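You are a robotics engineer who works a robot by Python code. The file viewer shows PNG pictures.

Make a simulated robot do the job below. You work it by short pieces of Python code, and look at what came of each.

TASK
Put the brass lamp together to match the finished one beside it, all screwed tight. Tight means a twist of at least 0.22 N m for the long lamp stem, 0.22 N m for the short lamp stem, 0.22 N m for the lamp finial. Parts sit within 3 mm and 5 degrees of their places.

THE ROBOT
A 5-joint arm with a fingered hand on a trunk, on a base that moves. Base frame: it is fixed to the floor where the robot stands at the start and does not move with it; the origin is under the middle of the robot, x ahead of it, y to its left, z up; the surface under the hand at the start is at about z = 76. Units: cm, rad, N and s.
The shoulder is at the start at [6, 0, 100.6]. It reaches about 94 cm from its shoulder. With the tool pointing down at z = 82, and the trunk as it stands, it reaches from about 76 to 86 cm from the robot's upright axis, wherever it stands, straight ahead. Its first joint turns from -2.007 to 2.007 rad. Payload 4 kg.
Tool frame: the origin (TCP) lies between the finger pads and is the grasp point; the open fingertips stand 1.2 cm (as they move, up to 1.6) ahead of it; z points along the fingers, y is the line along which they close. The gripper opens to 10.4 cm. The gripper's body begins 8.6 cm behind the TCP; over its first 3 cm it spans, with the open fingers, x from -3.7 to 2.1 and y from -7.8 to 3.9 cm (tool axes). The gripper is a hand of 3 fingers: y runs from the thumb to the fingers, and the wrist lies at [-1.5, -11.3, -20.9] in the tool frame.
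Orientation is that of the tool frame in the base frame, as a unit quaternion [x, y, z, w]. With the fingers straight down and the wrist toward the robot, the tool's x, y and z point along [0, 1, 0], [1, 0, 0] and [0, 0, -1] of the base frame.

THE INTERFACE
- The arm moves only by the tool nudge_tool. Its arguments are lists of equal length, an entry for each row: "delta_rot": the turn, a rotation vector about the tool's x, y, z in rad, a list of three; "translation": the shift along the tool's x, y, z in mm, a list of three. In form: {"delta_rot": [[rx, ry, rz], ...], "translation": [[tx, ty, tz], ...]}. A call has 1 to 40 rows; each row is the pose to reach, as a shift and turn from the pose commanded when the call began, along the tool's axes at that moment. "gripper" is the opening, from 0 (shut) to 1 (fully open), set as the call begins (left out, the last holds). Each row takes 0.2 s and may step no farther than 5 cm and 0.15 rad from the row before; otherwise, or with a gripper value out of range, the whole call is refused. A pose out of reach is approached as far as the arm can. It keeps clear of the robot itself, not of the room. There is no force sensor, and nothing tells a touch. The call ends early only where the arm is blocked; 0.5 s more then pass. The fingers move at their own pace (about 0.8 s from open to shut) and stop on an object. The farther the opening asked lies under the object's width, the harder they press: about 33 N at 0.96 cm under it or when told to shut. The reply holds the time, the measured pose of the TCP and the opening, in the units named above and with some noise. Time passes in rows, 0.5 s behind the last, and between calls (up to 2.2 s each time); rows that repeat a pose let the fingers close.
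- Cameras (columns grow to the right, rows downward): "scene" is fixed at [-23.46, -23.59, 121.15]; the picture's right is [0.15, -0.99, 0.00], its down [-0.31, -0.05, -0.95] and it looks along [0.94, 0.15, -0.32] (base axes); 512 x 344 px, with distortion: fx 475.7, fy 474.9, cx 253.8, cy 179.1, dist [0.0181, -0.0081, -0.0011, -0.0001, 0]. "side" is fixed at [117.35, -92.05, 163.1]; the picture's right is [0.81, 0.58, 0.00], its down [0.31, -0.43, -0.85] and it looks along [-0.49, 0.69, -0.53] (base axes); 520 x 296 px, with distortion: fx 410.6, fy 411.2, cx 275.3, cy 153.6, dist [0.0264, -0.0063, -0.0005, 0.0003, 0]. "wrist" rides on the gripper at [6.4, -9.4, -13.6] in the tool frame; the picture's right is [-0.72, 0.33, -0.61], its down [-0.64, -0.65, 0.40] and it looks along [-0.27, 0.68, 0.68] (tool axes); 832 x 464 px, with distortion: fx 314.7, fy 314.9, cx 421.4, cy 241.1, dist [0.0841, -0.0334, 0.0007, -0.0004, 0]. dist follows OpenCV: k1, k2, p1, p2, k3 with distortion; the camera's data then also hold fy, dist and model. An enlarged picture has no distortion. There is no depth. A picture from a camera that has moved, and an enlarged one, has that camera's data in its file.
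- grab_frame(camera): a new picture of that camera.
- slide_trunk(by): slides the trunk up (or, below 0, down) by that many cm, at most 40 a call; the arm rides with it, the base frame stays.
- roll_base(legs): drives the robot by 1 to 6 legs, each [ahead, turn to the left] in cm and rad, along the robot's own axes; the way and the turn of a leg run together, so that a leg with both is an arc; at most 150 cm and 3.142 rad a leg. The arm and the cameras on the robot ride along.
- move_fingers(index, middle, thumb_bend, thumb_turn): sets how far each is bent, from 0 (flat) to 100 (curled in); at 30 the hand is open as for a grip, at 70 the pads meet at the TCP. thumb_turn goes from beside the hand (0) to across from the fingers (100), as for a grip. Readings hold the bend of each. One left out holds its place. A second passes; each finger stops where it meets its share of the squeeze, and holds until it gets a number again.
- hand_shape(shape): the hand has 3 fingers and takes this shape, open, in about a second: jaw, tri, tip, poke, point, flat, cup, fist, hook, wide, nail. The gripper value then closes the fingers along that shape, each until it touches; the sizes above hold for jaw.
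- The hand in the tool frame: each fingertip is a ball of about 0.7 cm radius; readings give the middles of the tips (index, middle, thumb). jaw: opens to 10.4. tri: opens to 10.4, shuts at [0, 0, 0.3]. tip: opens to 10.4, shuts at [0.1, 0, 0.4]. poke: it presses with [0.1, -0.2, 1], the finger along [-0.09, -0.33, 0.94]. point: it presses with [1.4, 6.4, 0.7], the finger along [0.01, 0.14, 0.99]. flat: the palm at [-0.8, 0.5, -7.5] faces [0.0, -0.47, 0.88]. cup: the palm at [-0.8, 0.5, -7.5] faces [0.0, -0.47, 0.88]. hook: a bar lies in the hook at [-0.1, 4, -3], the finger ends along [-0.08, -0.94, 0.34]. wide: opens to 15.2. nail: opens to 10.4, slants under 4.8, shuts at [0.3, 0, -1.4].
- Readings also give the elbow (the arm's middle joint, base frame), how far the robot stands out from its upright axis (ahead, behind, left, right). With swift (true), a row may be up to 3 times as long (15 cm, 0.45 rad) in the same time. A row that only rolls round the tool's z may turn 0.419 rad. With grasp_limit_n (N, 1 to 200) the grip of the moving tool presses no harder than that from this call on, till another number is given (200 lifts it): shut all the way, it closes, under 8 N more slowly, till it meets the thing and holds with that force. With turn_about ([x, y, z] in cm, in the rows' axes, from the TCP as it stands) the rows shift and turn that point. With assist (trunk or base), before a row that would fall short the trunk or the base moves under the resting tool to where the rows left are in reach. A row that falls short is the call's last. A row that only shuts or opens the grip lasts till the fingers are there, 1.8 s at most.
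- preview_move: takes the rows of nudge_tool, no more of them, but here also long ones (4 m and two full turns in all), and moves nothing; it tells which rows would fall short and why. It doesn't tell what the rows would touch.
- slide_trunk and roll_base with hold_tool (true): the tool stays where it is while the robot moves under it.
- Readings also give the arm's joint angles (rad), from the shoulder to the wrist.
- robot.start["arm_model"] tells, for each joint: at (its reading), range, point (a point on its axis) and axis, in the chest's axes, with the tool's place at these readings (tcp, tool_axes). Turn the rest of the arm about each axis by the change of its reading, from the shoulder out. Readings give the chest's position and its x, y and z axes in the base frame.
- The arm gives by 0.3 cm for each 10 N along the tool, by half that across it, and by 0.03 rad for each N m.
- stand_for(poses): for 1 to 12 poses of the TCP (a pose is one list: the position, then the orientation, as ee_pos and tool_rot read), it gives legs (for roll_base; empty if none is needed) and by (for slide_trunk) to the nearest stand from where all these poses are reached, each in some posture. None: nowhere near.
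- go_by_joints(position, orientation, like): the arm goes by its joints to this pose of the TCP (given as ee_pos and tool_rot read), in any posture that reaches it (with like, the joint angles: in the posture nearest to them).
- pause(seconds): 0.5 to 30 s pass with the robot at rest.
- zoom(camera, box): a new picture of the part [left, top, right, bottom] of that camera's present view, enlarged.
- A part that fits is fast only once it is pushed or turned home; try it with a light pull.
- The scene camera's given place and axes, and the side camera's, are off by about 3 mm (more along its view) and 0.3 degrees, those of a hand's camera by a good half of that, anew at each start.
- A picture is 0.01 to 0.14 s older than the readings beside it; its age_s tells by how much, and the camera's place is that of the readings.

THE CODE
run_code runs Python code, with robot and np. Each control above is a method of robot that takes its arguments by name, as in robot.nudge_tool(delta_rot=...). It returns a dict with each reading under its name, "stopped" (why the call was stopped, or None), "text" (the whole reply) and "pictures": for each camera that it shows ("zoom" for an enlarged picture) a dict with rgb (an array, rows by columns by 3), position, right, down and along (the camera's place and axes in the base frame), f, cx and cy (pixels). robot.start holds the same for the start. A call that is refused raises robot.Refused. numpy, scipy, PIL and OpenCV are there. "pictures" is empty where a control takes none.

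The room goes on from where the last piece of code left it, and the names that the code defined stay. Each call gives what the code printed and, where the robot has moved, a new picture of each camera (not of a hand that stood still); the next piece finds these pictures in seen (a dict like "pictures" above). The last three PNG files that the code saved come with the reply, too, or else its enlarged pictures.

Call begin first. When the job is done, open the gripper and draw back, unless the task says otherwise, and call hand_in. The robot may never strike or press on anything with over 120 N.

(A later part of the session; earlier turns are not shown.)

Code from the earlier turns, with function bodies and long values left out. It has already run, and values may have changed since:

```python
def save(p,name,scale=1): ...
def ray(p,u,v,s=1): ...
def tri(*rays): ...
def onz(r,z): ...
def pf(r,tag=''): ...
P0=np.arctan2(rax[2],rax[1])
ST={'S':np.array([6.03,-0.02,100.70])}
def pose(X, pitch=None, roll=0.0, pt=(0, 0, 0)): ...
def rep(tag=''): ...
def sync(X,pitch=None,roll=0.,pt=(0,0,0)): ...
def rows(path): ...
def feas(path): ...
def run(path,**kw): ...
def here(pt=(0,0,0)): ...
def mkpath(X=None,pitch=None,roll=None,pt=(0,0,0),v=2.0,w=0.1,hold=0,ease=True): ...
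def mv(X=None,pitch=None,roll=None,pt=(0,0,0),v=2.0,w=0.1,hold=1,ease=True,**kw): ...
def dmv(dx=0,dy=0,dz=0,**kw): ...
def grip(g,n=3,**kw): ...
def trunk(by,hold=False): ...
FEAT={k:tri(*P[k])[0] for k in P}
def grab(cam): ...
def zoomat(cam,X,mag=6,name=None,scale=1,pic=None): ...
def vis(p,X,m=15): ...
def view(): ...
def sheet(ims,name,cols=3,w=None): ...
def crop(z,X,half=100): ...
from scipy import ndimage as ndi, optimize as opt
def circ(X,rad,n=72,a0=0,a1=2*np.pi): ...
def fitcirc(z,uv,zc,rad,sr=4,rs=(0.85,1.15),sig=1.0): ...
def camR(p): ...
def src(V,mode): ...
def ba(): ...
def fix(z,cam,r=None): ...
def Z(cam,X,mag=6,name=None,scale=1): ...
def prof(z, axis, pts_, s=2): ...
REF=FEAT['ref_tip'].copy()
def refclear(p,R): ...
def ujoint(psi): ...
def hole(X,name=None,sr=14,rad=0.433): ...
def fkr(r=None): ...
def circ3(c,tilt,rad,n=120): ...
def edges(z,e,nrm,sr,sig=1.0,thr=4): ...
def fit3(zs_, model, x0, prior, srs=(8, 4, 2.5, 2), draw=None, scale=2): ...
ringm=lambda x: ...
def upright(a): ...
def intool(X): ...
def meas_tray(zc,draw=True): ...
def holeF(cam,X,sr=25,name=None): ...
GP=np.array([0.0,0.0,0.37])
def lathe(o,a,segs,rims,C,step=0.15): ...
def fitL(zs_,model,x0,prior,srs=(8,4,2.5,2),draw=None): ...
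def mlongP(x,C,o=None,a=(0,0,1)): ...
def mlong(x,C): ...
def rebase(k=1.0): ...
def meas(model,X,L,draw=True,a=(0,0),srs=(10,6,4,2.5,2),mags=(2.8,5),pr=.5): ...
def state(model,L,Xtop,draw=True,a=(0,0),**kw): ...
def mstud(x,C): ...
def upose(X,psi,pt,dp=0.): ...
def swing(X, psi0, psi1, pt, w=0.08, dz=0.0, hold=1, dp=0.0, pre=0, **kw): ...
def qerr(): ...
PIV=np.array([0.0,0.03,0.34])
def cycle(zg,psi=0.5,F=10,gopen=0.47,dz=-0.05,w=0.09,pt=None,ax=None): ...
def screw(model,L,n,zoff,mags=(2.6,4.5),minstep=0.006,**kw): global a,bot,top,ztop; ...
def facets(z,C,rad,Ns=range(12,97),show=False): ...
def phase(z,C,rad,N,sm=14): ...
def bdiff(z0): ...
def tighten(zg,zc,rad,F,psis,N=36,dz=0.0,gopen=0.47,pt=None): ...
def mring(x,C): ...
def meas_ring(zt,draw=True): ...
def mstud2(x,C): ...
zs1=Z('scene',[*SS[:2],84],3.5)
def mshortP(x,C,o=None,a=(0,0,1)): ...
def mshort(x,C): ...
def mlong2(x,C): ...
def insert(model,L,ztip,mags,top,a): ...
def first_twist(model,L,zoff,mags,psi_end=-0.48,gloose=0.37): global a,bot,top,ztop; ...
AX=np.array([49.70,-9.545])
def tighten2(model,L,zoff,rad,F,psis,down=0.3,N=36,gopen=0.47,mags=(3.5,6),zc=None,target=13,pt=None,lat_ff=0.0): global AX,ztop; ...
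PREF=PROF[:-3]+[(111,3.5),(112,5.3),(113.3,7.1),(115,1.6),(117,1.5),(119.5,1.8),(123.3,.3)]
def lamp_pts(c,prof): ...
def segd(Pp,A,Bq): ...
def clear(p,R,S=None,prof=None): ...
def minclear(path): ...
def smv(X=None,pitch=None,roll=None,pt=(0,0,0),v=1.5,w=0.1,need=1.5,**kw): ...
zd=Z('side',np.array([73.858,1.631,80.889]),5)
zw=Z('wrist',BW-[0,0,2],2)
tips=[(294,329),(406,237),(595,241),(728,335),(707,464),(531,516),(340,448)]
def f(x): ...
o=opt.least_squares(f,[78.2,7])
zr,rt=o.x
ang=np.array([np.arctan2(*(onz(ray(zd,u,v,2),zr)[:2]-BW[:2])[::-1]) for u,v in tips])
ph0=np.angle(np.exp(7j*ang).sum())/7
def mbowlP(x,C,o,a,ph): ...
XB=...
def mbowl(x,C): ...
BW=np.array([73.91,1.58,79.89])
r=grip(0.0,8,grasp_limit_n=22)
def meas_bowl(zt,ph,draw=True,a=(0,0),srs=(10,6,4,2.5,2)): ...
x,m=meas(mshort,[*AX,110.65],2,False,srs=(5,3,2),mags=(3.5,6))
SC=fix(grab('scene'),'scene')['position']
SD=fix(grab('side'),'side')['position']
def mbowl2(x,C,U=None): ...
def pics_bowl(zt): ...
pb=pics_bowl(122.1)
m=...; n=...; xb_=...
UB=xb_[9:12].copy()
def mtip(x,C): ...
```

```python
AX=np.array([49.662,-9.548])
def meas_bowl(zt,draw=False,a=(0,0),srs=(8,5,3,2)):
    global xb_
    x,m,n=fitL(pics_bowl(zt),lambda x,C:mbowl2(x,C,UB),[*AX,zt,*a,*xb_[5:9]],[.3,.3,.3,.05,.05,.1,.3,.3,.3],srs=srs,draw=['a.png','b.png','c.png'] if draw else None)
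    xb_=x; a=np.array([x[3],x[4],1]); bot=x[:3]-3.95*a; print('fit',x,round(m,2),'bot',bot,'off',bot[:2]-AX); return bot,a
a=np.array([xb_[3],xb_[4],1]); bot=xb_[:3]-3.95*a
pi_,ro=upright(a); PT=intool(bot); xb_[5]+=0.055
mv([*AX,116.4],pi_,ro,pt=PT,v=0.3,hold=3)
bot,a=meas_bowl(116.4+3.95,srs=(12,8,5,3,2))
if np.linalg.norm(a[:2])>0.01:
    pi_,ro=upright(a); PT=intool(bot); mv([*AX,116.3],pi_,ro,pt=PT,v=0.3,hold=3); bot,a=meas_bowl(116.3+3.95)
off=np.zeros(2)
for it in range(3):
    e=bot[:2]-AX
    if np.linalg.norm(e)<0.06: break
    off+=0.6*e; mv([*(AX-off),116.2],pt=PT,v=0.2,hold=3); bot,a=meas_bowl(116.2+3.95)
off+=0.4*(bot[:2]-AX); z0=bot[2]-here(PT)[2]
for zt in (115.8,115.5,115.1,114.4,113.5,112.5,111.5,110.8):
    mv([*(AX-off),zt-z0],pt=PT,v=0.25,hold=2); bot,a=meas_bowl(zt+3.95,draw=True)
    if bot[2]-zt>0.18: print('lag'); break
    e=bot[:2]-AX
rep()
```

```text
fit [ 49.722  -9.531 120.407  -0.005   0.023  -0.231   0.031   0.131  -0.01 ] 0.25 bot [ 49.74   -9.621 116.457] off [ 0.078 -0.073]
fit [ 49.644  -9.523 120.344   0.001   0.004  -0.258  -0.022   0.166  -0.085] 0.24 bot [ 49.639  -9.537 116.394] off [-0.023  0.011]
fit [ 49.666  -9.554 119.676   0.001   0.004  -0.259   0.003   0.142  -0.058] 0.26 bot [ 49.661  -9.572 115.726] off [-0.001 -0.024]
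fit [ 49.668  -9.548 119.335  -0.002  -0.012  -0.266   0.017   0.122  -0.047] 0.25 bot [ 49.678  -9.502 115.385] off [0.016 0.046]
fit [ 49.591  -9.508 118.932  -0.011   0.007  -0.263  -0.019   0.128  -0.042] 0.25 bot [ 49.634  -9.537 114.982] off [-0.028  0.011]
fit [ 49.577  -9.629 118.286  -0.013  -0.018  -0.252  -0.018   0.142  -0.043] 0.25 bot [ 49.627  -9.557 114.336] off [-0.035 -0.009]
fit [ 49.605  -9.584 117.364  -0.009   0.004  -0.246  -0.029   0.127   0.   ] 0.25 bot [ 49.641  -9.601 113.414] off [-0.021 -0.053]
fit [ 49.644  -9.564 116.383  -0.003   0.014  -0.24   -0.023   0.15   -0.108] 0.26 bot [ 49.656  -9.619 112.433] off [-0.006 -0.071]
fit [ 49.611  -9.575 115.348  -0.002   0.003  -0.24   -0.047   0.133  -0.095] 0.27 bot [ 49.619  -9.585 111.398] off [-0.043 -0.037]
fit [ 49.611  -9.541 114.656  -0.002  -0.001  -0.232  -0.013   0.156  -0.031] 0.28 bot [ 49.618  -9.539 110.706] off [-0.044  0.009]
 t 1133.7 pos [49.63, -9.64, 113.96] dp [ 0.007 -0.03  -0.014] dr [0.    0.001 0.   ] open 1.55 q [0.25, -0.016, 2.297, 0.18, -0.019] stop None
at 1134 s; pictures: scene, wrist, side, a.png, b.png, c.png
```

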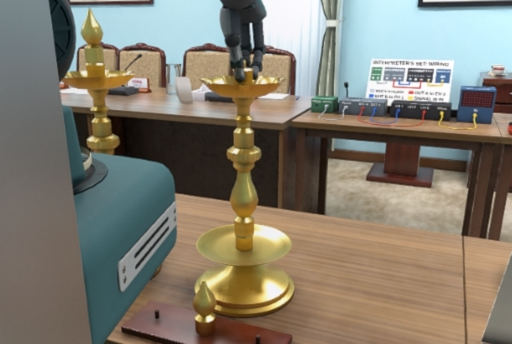

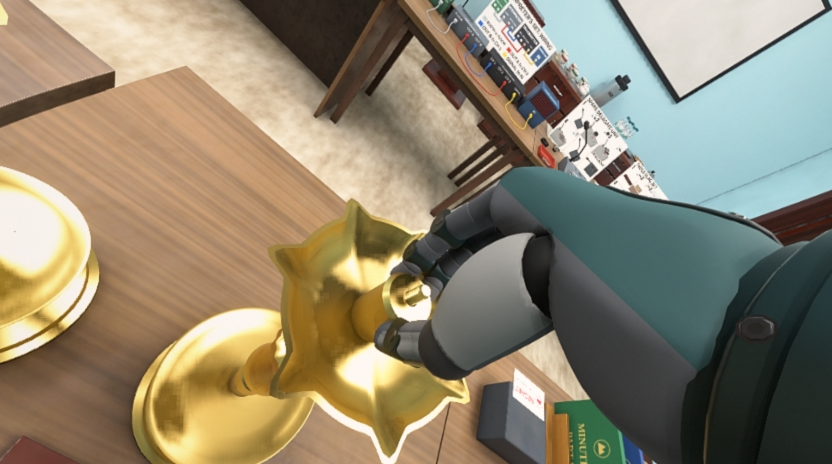

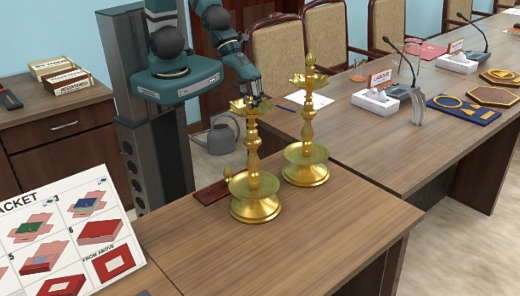

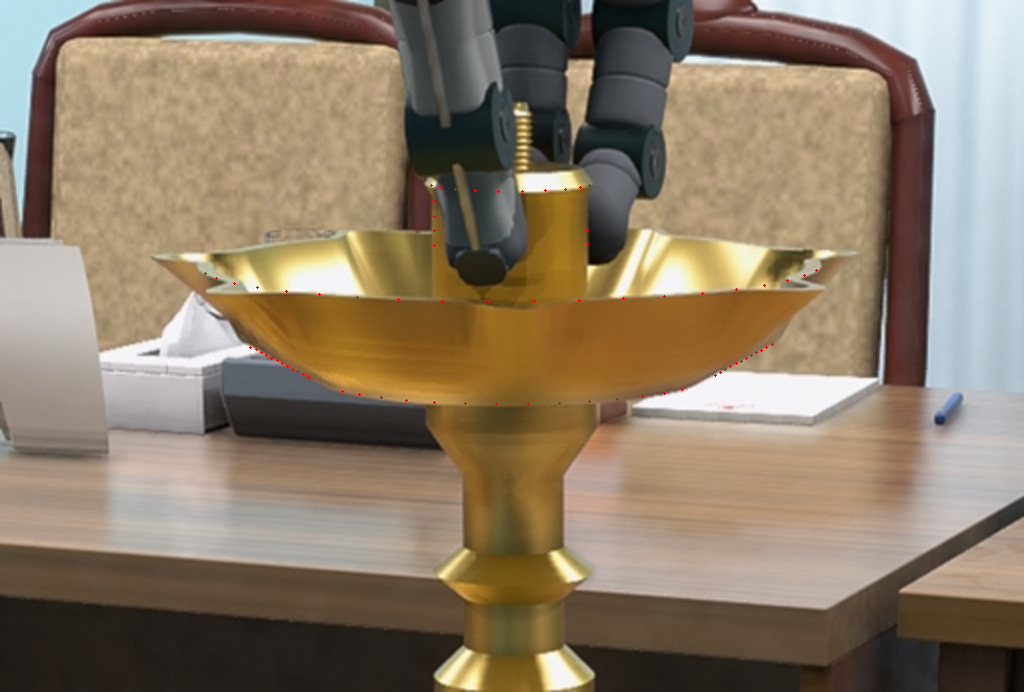

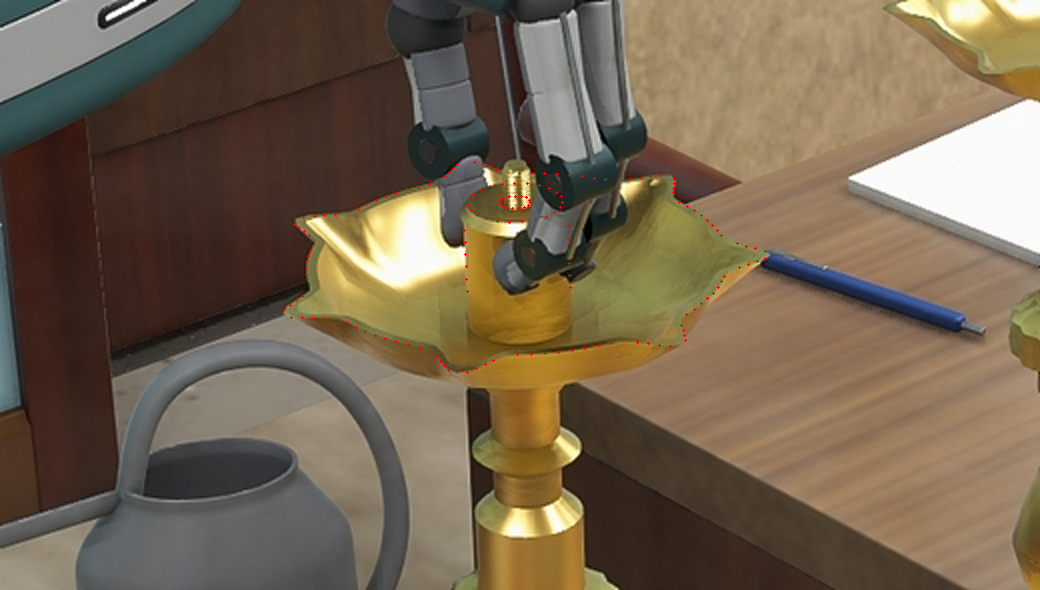

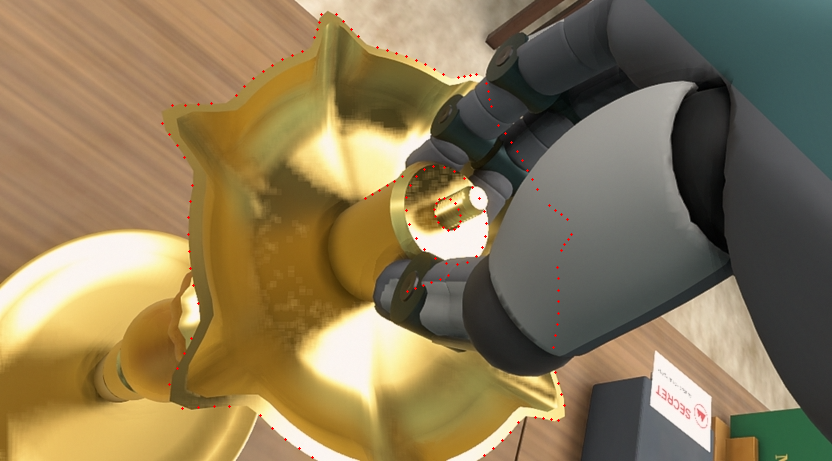

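```python
mv([*(AX-off),110.75-z0],pt=PT,v=0.1,hold=1); grip(0.45,4)
bot,a=meas_bowl(114.6)
zr_=Z('side',[*REF[:2],113],5)
best=None
for ph in np.arange(-0.45,0.45,0.1):
    x,m,n=fitL([zr_],mbowl,[*REF[:2],114.65,0,0,ph],[.15,.15,.2,.005,.005,.2],srs=(8,5,3,2))
    if best is None or m/n<best[1]/best[2]: best=(x,m,n)
print(best)
print(fitL([zr_],mbowl,best[0],[.15,.15,.2,.005,.005,.2],srs=(3,2),draw=['a.png']))
```

```text
fit [ 49.617  -9.539 114.665  -0.001  -0.001  -0.204   0.038   0.148  -0.058] 0.27 bot [ 49.621  -9.534 110.715] off [-0.041  0.014]
(array([ 51.928,  18.905, 113.691,  -0.004,   0.01 ,   0.229]), np.float64(0.36329325460654677), 110)
(array([ 51.917,  18.916, 113.701,  -0.005,   0.004,   0.228]), np.float64(0.34397881659212526), 123)
at 1136 s; pictures: scene, wrist, side, a.png
```

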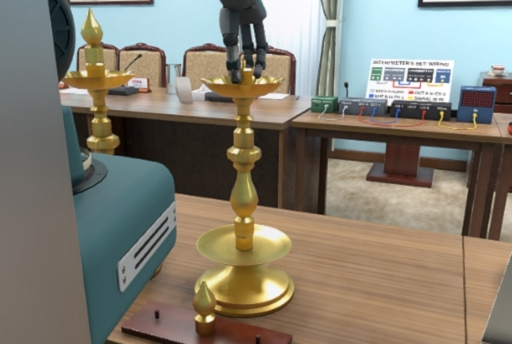

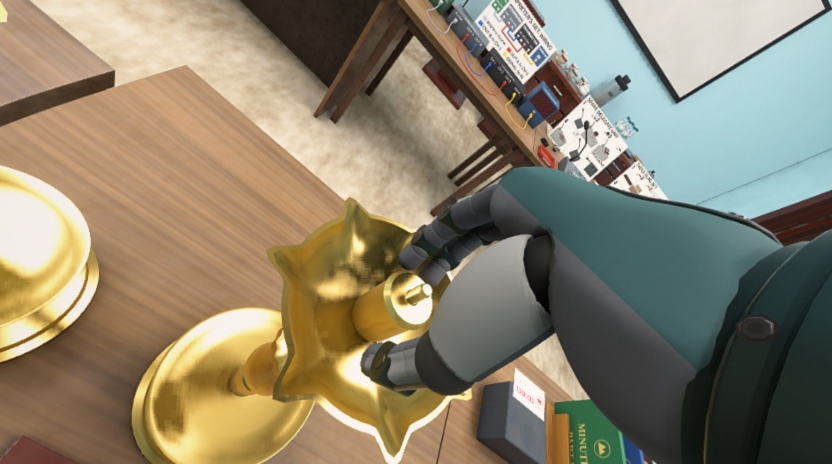

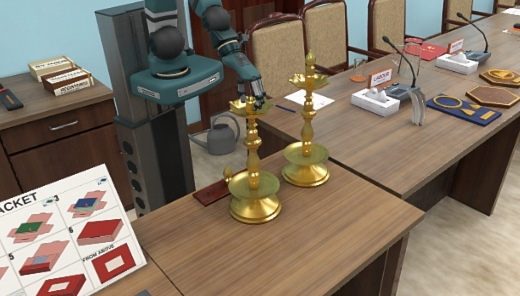

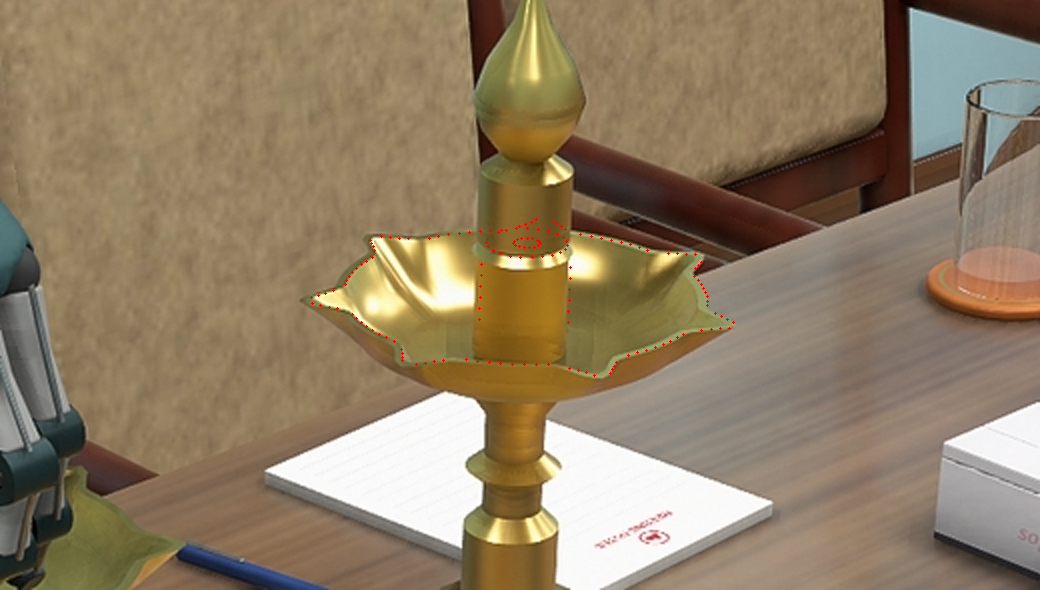

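```python
ST['psi']=-ST['roll']/1.25
zg=113.6
swing([*AX,zg],ST['psi'],0.22,PIV,w=0.08,hold=1)
grip(0.0,6,grasp_limit_n=7); bot,a=meas_bowl(114.65)
ph_s=xb_[5]; need=0.228-2*np.pi/7-ph_s; print(need)
swing([*AX,zg],0.22,0.22+need*0.85,PIV,w=0.06,hold=2); xb_[5]+=need*0.85; bot,a=meas_bowl(114.65)
need=0.228-2*np.pi/7-xb_[5]; print(need)
if abs(need)>0.015: swing([*AX,zg],ST['psi'],ST['psi']+need,PIV,w=0.04,hold=2); xb_[5]+=need
grip(0.5,4); bot,a=meas_bowl(114.65,draw=True); print(xb_[5]+2*np.pi/7)
```

```text
fit [ 49.612  -9.527 114.653  -0.001  -0.001  -0.184   0.011   0.127  -0.069] 0.26 bot [ 49.618  -9.525 110.703] off [-0.044  0.023]
-0.4857837008543898
fit [ 49.677  -9.471 114.633  -0.     -0.002  -0.542   0.081   0.166  -0.066] 0.34 bot [ 49.678  -9.462 110.683] off [0.016 0.086]
-0.12739652659604273
fit [ 49.711  -9.49  114.645  -0.001  -0.003  -0.631   0.1     0.095   0.029] 0.32 bot [ 49.716  -9.48  110.695] off [0.054 0.068]
0.26632435626255113
at 1147 s; pictures: scene, wrist, side, a.png, b.png, c.png
```

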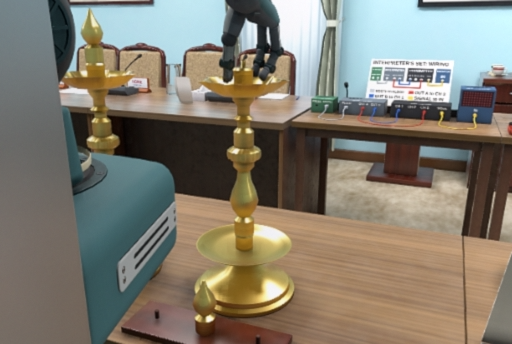

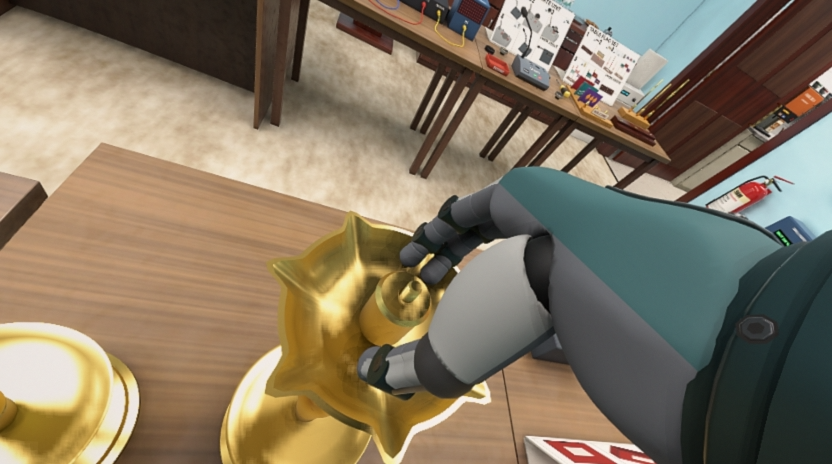

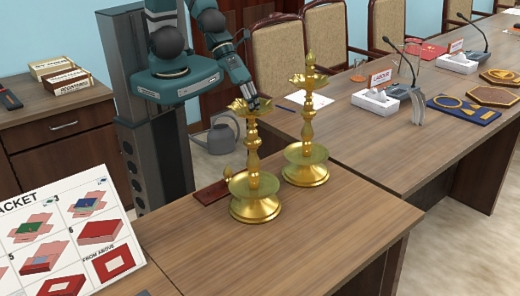

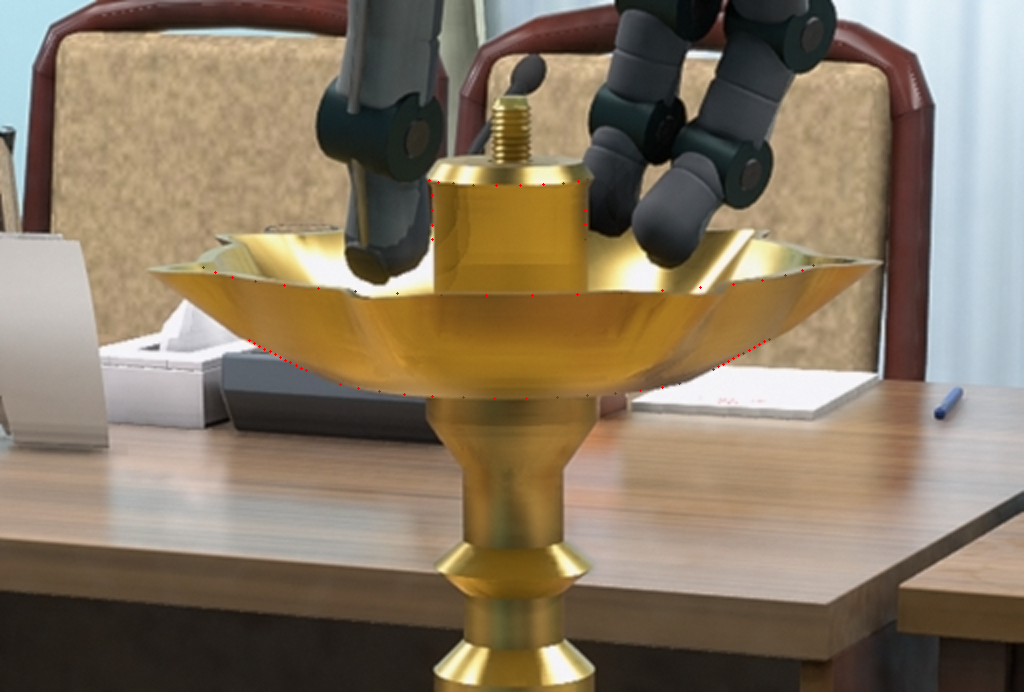

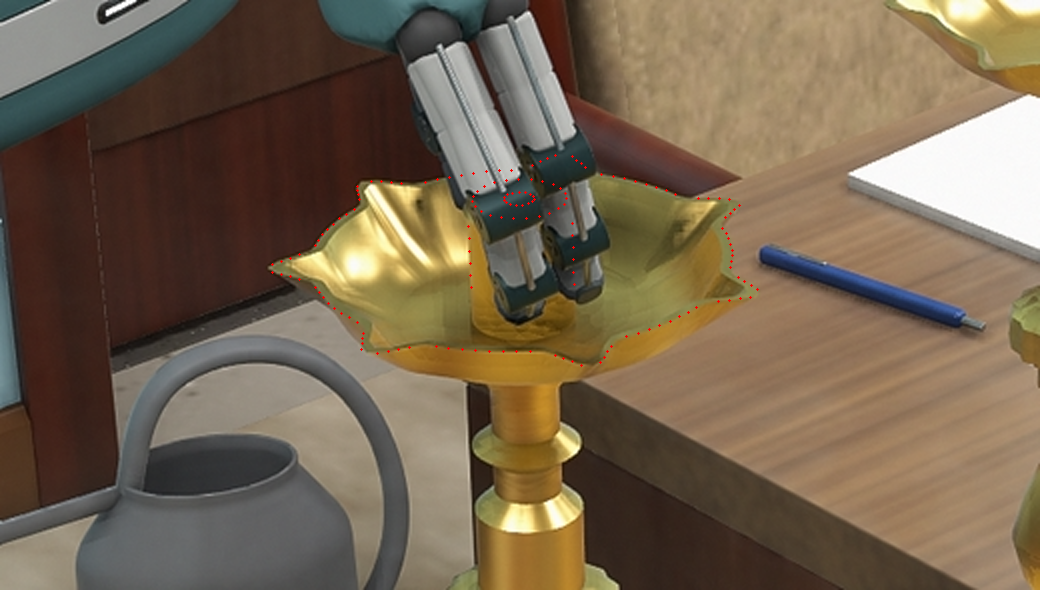

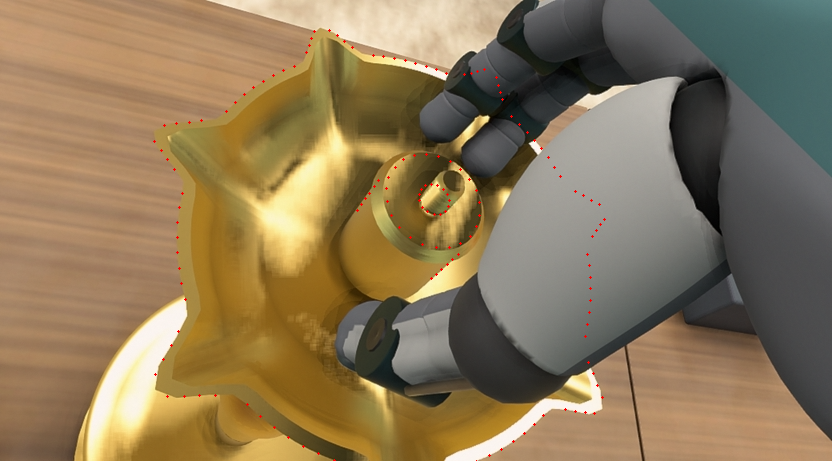

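```python
dmv(dz=7,v=1); PROF=PREF[:-4]+[(114.6,1.6),(115.9,.4)]
smv([50,-14,123],P0,0); smv([48,-27,120]); smv([48,-27,106]); r=trunk(20,hold=True); print(r['chest position']); print(rebase(0.7))
smv([44,-24,96]); r=grip(0.42,4); pf(r)
zk1=Z('scene',here()+[0,0,2],5,'a.png',2); zk2=Z('side',here()+[0,0,2],6,'b.png',2); PK=fkr()
FN=FEAT['fin_tip'].copy()
zs1=Z('scene',[*FN[:2],81.3],5); zd=Z('side',[*FN[:2],81.3],6); save(zs1,'c.png',2)
```

```text
clear ours wrist 14.9
clear ours wrist 17.2
clear ours cam 5.7
[-0.0, -0.13, 140.8]
[-0.026 -0.02  -0.163]
clear ours cam 1.3
Traceback (most recent call last):
  File "code74", line 4, in <module>
    smv([44,-24,96]); r=grip(0.42,4); pf(r)
    ~~~^^^^^^^^^^^^^
  File "code65", line 13, in smv
    if c[0]<need: raise Exception('too close')
                  ^^^^^^^^^^^^^^^^^^^^^^^^^^^^
Exception: too close
at 1161 s; pictures: scene, wrist, side
```

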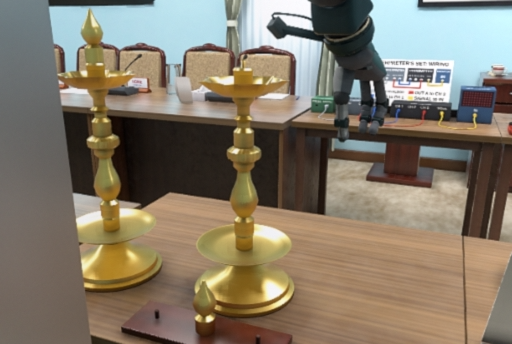

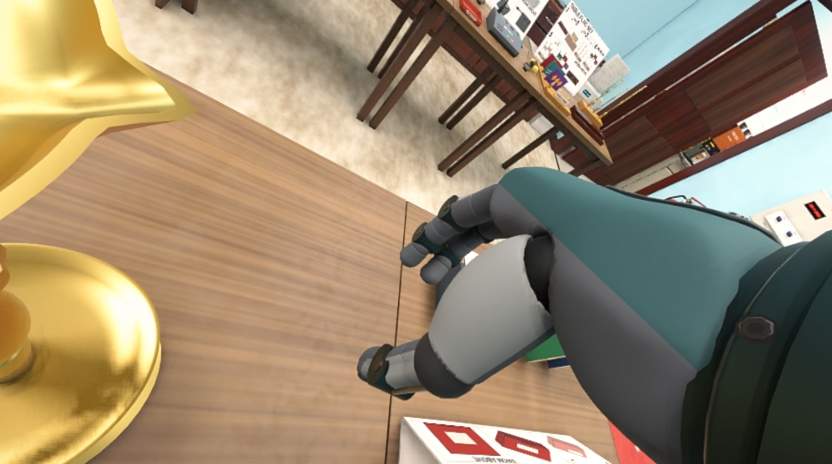

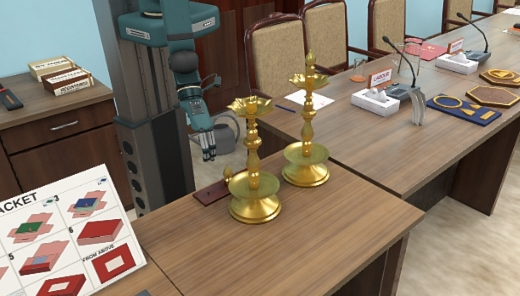

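```python
smv([39,-25,104]); smv([35,-21,95]); r=grip(0.42,4); pf(r)
zk1=Z('scene',here()+[0,0,2],4,'a.png',2); zk2=Z('side',here()+[0,0,2],6,'b.png',2); PK=fkr()
FN=FEAT['fin_tip'].copy()
zs1=Z('scene',[*FN[:2],81.3],5); zd=Z('side',[*FN[:2],81.3],6); save(zs1,'c.png',2)
```

```text
clear ours cam 5.6
clear ours cam 7.5
 [53.0, 53.0, 53.0, 100.0] [[0.87, 2.94, 0.4], [-0.94, 2.91, 0.42], [-0.04, -3.02, 0.28]] d [ 2.089  2.087 -1.594] h [ 2.107  2.071 -2.58 ] 4.4
at 1167 s; pictures: scene, wrist, side, a.png, b.png, c.png
```

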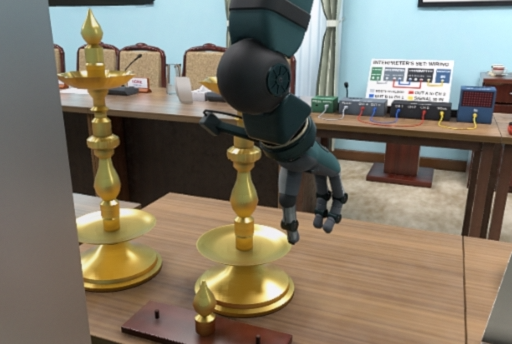

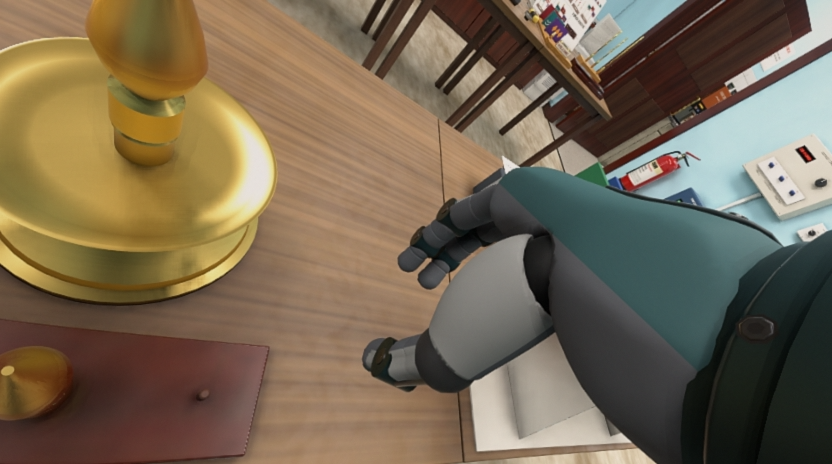

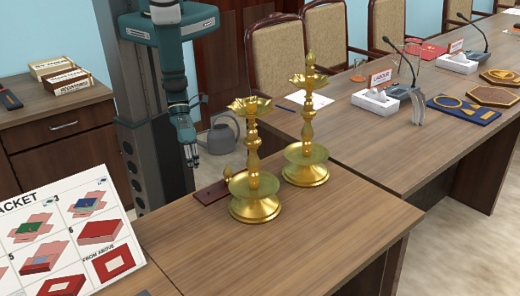

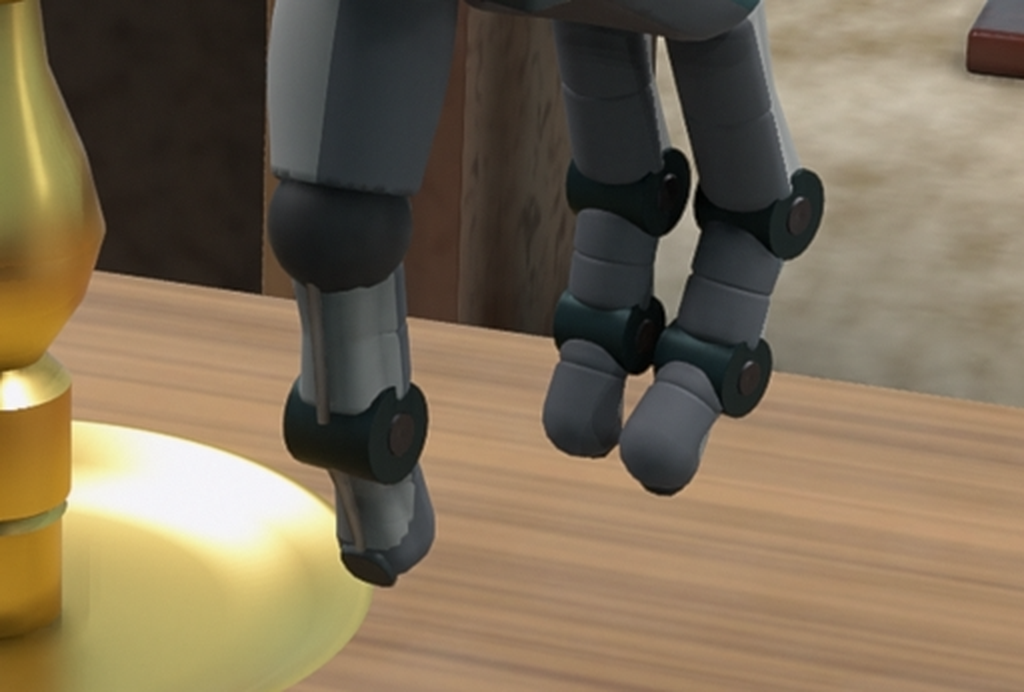

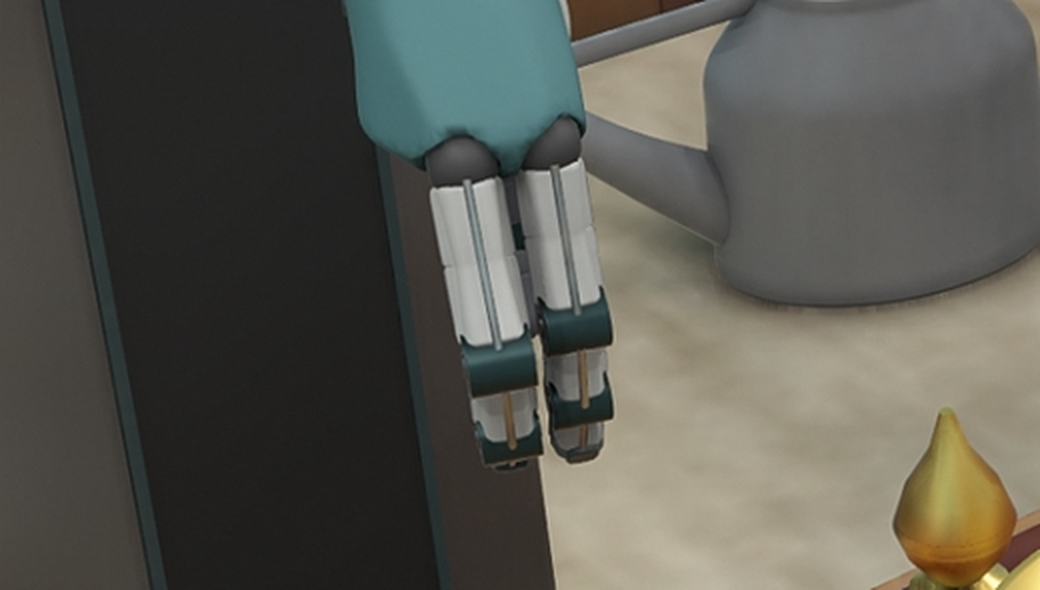

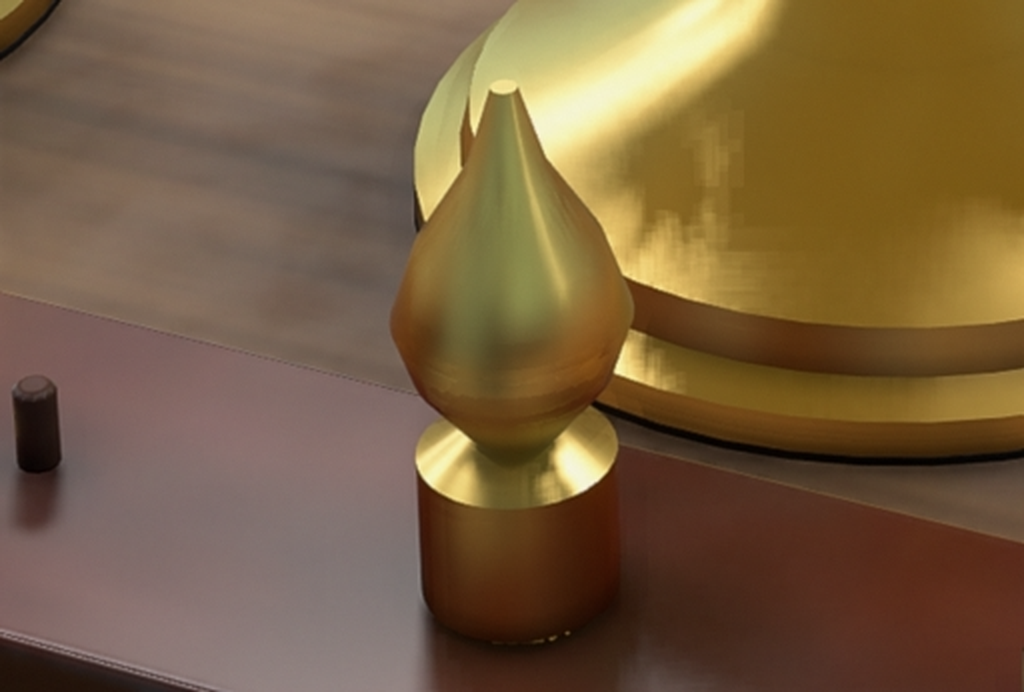

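```python
KT={}
for k,(a1,a2) in dict(mPIP=((800,214),(464,366)),mDIP=((748,377),(476,437)),iPIP=((672,190),(541,324))).items():
    X,rs=tri(ray(zk1,*a1,2),ray(zk2,*a2,2)); KT[k]=PK[1].T@(X-PK[0]); print(k,KT[k],rs)
def mfinP(x,C,o=None,a=(0,0,1)):
    zb,rs_,zt,r1,r2,r3,r4,r5,r6=x[:9]
    o=np.array(x[9:12]) if o is None else o   # origin: the tip
    segs=[(rs_,zb+.3,rs_,zt-.2,10),(r1,-1.1,r2,-0.15,7),(r3,-3.5,r4,-2.5,7),(r5,-4.7,r6,-4.0,5)]
    rims=[(rs_,zb,1.2,14),(rs_,zt,1.5,16),(0.21,0,np.pi,8)]
    return lathe(o,a,segs,rims,C)
XF,m,n=fitL([zs1,zd],mfinP,[-8.4,1.49,-5.95,0.55,0.26,1.7,1.3,1.5,1.73,*FN],[.3,.1,.3,.2,.2,.2,.2,.2,.2,.2,.2,.2],srs=(8,5,3,2),draw=['a.png','b.png']); print(XF,m,n)
def mfin(x,C): return mfinP(XF,C,np.array(x[:3]),[x[3],x[4],1])
FN=XF[9:12].copy(); prof(zs1,FN,[(390,322),(634,310),(414,245),(601,222),(410,380),(614,372),(464,165),(548,158)])
trayrim=circ([*AX,85.1],8.22,200)
for psi in (0,0.25,-0.25,0.45,-0.45):
    pi_,ro=ujoint(psi); cs=[]
    for zz in np.arange(81.7,88,0.25):
        p,R=pose([*FN[:2],zz],pi_,ro,GP)
        pts_=[(x_,KT['mPIP'][1],KT['mPIP'][2]) for x_ in np.linspace(-2.4,2.1,10)]+[(x_,KT['mDIP'][1],KT['mDIP'][2]) for x_ in np.linspace(-2,1.9,9)]
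        cs.append(min(np.linalg.norm(trayrim-(p+R@np.array(k)),axis=1).min() for k in pts_)-0.9)
    print(psi,round(min(cs),2),clear(*pose([*FN[:2],81.7],pi_,ro,GP)),clear(*pose([*FN[:2],92],pi_,ro,GP)))
```

```text
mPIP [-1.78   5.305 -3.414] [0.002, 0.002]
mDIP [-1.699  4.247 -0.68 ] [0.017, 0.017]
iPIP [ 0.185  4.255 -3.6  ] [0.03, 0.03]
[-8.467  1.506 -6.122  0.54   0.237  1.688  1.358  1.494  1.738 35.264 -6.105 85.638] 0.23217082205754838 175
(390, 322) r 1.79 z 81.87
(634, 310) r 1.79 z 81.79
(414, 245) r 1.39 z 83.12
(601, 222) r 1.35 z 83.30
(410, 380) r 1.54 z 80.85
(614, 372) r 1.47 z 80.74
(464, 165) r 0.61 z 84.39
(548, 158) r 0.61 z 84.41
0 0.44 (['fore 7.7', 'fore 20.7'], [0.26, 1.62, 2.06, -1.19, -0.0]) (['wrist 10.9', 'cam 21.4'], [0.26, 1.32, 2.37, -1.19, -0.0])
0.25 0.4 (['fore 7.7', 'fore 19.7'], [0.21, 1.63, 2.06, -1.22, -0.32]) (['wrist 10.9', 'wrist 21.5'], [0.21, 1.33, 2.37, -1.23, -0.32])
-0.25 0.44 (['fore 8.0', 'fore 21.5'], [0.29, 1.66, 2.06, -1.24, 0.31]) (['wrist 12.1', 'cam 20.2'], [0.29, 1.36, 2.37, -1.26, 0.31])
0.45 1.07 (['fore 7.7', 'fore 18.6'], [0.18, 1.67, 2.06, -1.32, -0.58]) (['wrist 12.0', 'wrist 21.6'], [0.18, 1.38, 2.37, -1.34, -0.58])
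-0.45 1.25 (['fore 7.5', 'fore 21.8'], [0.32, 1.72, 2.04, -1.35, 0.58]) (['fore 13.0', 'cam 20.4'], [0.32, 1.43, 2.36, -1.39, 0.58])
at 1167 s; pictures: a.png, b.png
```

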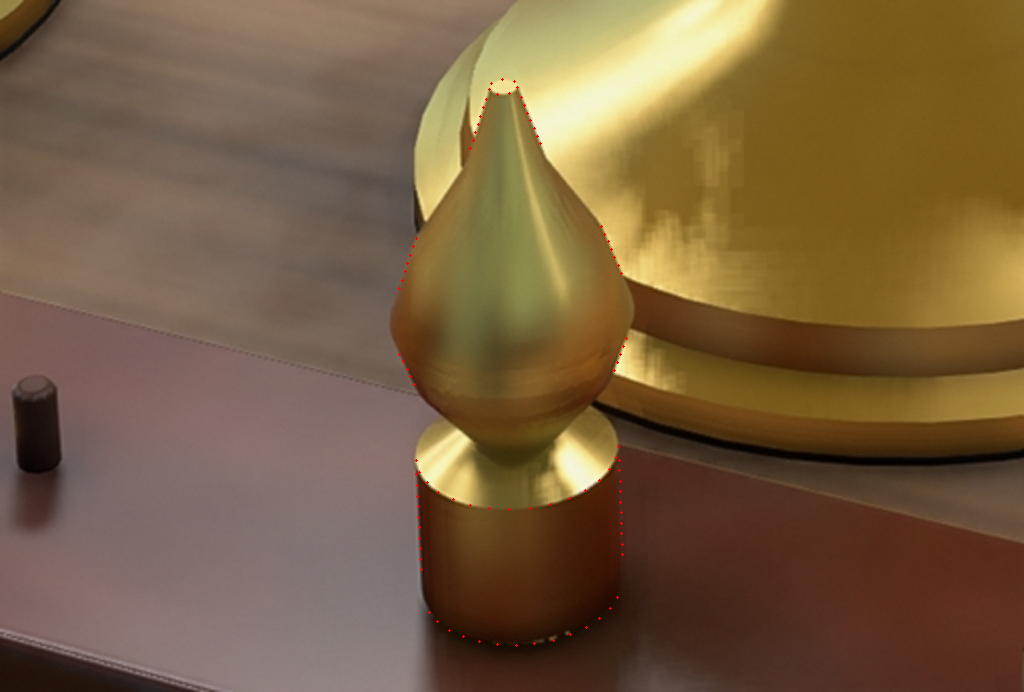

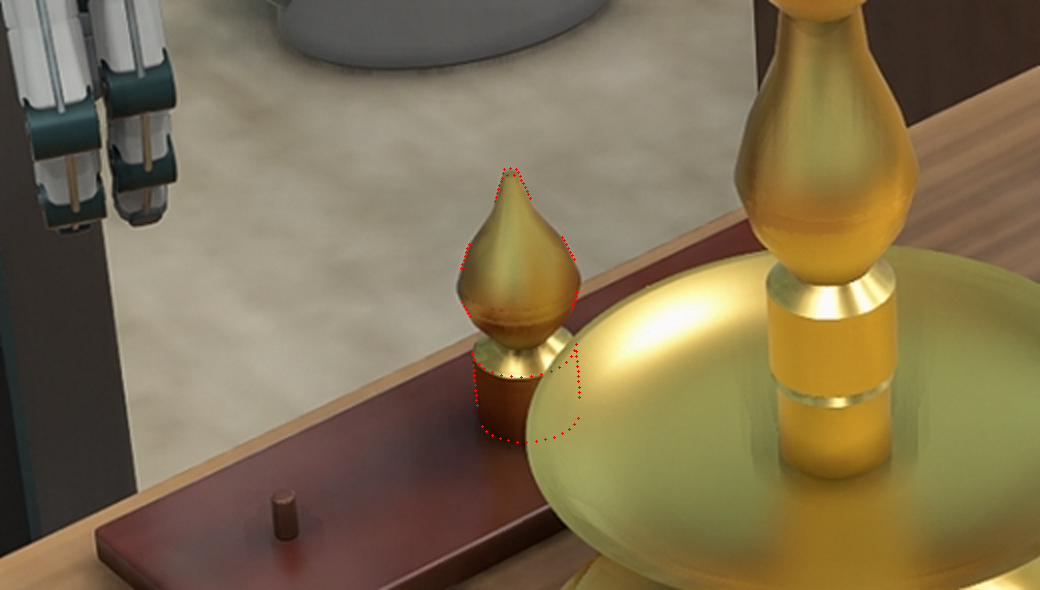

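```python
grip(0.385,4)
smv([34,-10,92]); smv([*FN[:2],88],pt=GP,v=1,hold=2); print(rebase(0.7))
er=ST['R'][:,1]; Xg=np.array([*FN[:2],0])-0.12*er*[1,1,0]
smv(Xg+[0,0,83.5],pt=GP,v=0.5,hold=2); print(rebase(0.5)); pf(ST['r'])
Z('side',FN+[2,0,0],6,'a.png',2); Z('wrist',FN+[2,-0.5,-1],2.2,'b.png'); Z('scene',FN+[0,0,-1],4,'c.png',2);
```

```text
clear ours cam 10.3
clear ours fore 10.5
[-0.077 -0.008  0.029]
clear ours fore 8.5
[ 0.155 -0.065  0.017]
 [54.0, 55.0, 54.0, 100.0] [[0.91, 2.76, 0.28], [-0.88, 2.68, 0.36], [-0.03, -2.87, 0.27]] d [ 1.885  1.9   -1.512] h [ 2.036  1.924 -2.455] 4.01
at 1177 s; pictures: scene, wrist, side, a.png, b.png, c.png
```

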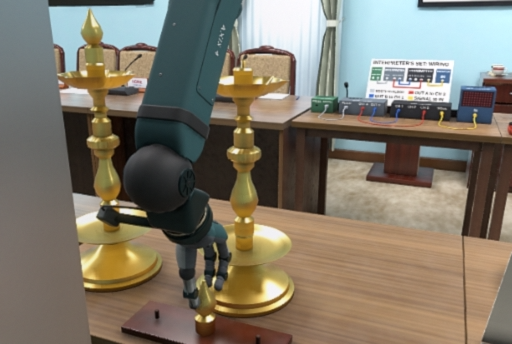

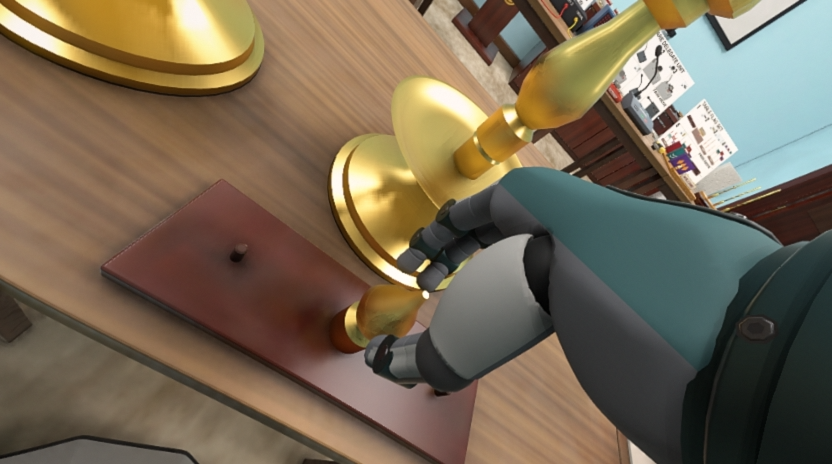

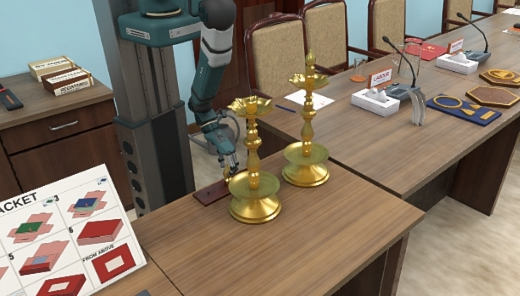

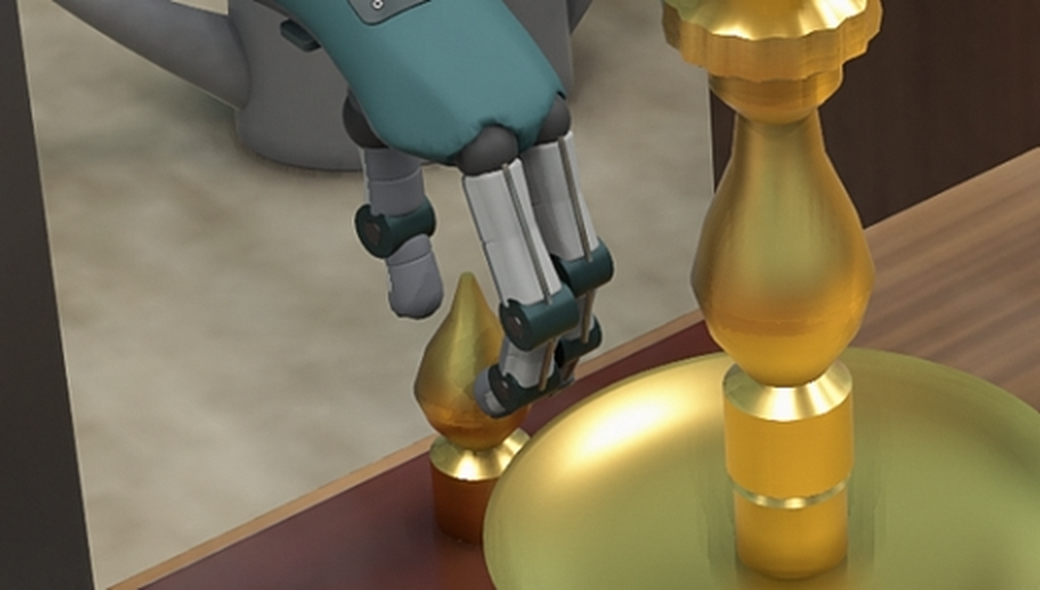

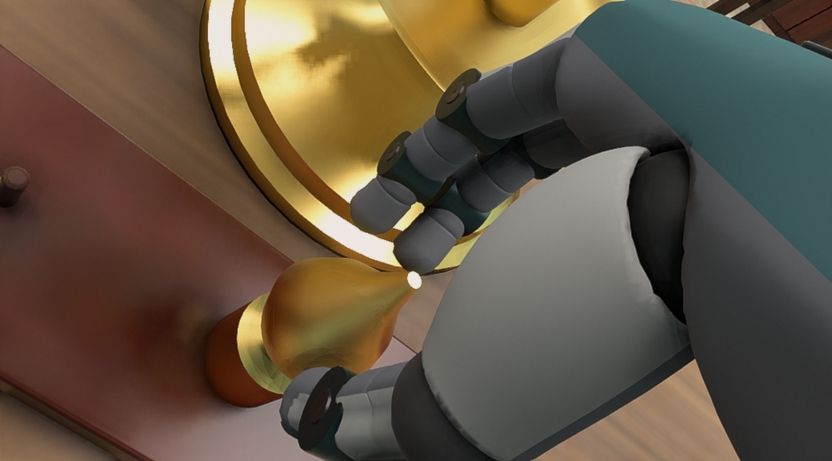

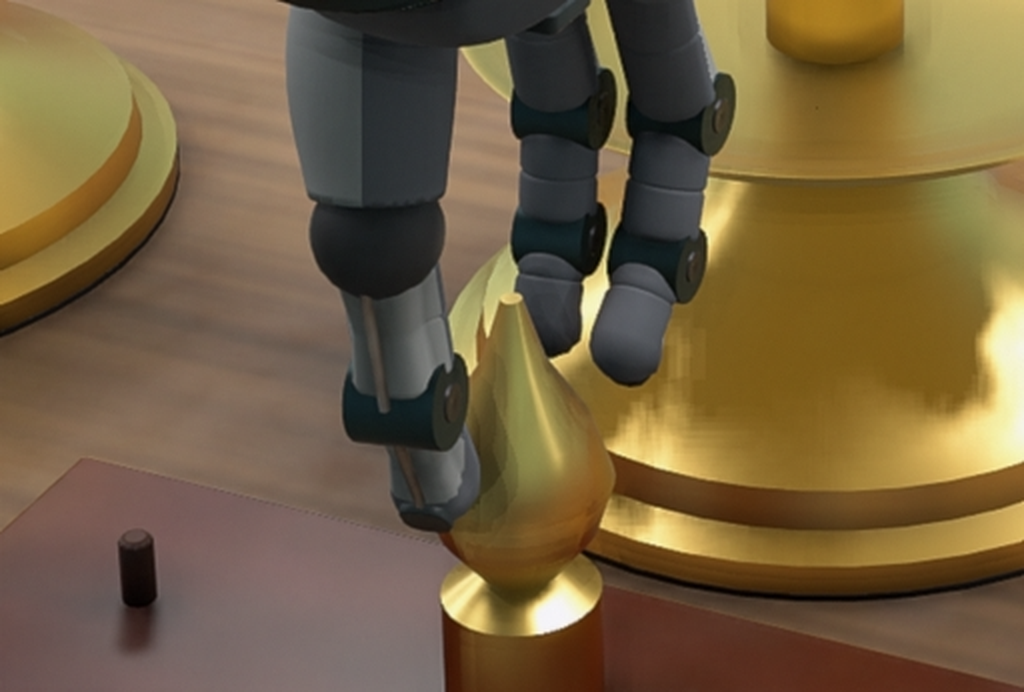

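```python
FL=8.5
mv(Xg+0.08*er*[1,1,0]+[0,0,81.72],pt=GP,v=0.3,hold=2); print(fkr()[0]-ST['p'],ST['r']['fingertips'])
r=grip(0.0,8,grasp_limit_n=15); pf(r); print(meas(mfin,FN,4,False,mags=(4.5,6)))
dmv(dz=1.0,v=0.25,hold=0); dmv(dz=2.0,v=0.4); pf(ST['r']); print(meas(mfin,FN+[0,0,3],4,True,mags=(4.5,6)))
```

```text
[ 0.001 -0.025 -0.004] [[0.91, 2.76, 0.28], [-0.88, 2.68, 0.36], [-0.03, -2.87, 0.27]]
 [59.0, 60.0, 59.0, 100.0] [[0.91, 1.98, 0.44], [-0.92, 2.01, 0.45], [0.01, -2.19, 0.28]] d [ 1.543  1.569 -1.094] h [ 1.317  1.334 -1.918] 2.67
(array([35.234, -6.121, 85.636, -0.003, -0.001]), np.float64(0.29))
 [59.0, 60.0, 59.0, 100.0] [[0.91, 1.98, 0.44], [-0.92, 2.01, 0.45], [0.01, -2.19, 0.28]] d [ 1.543  1.569 -1.094] h [ 1.317  1.334 -1.918] 2.74
(array([35.269, -6.1  , 88.662, -0.013, -0.007]), np.float64(0.25))
at 1185 s; pictures: scene, wrist, side, b.png, c.png
```

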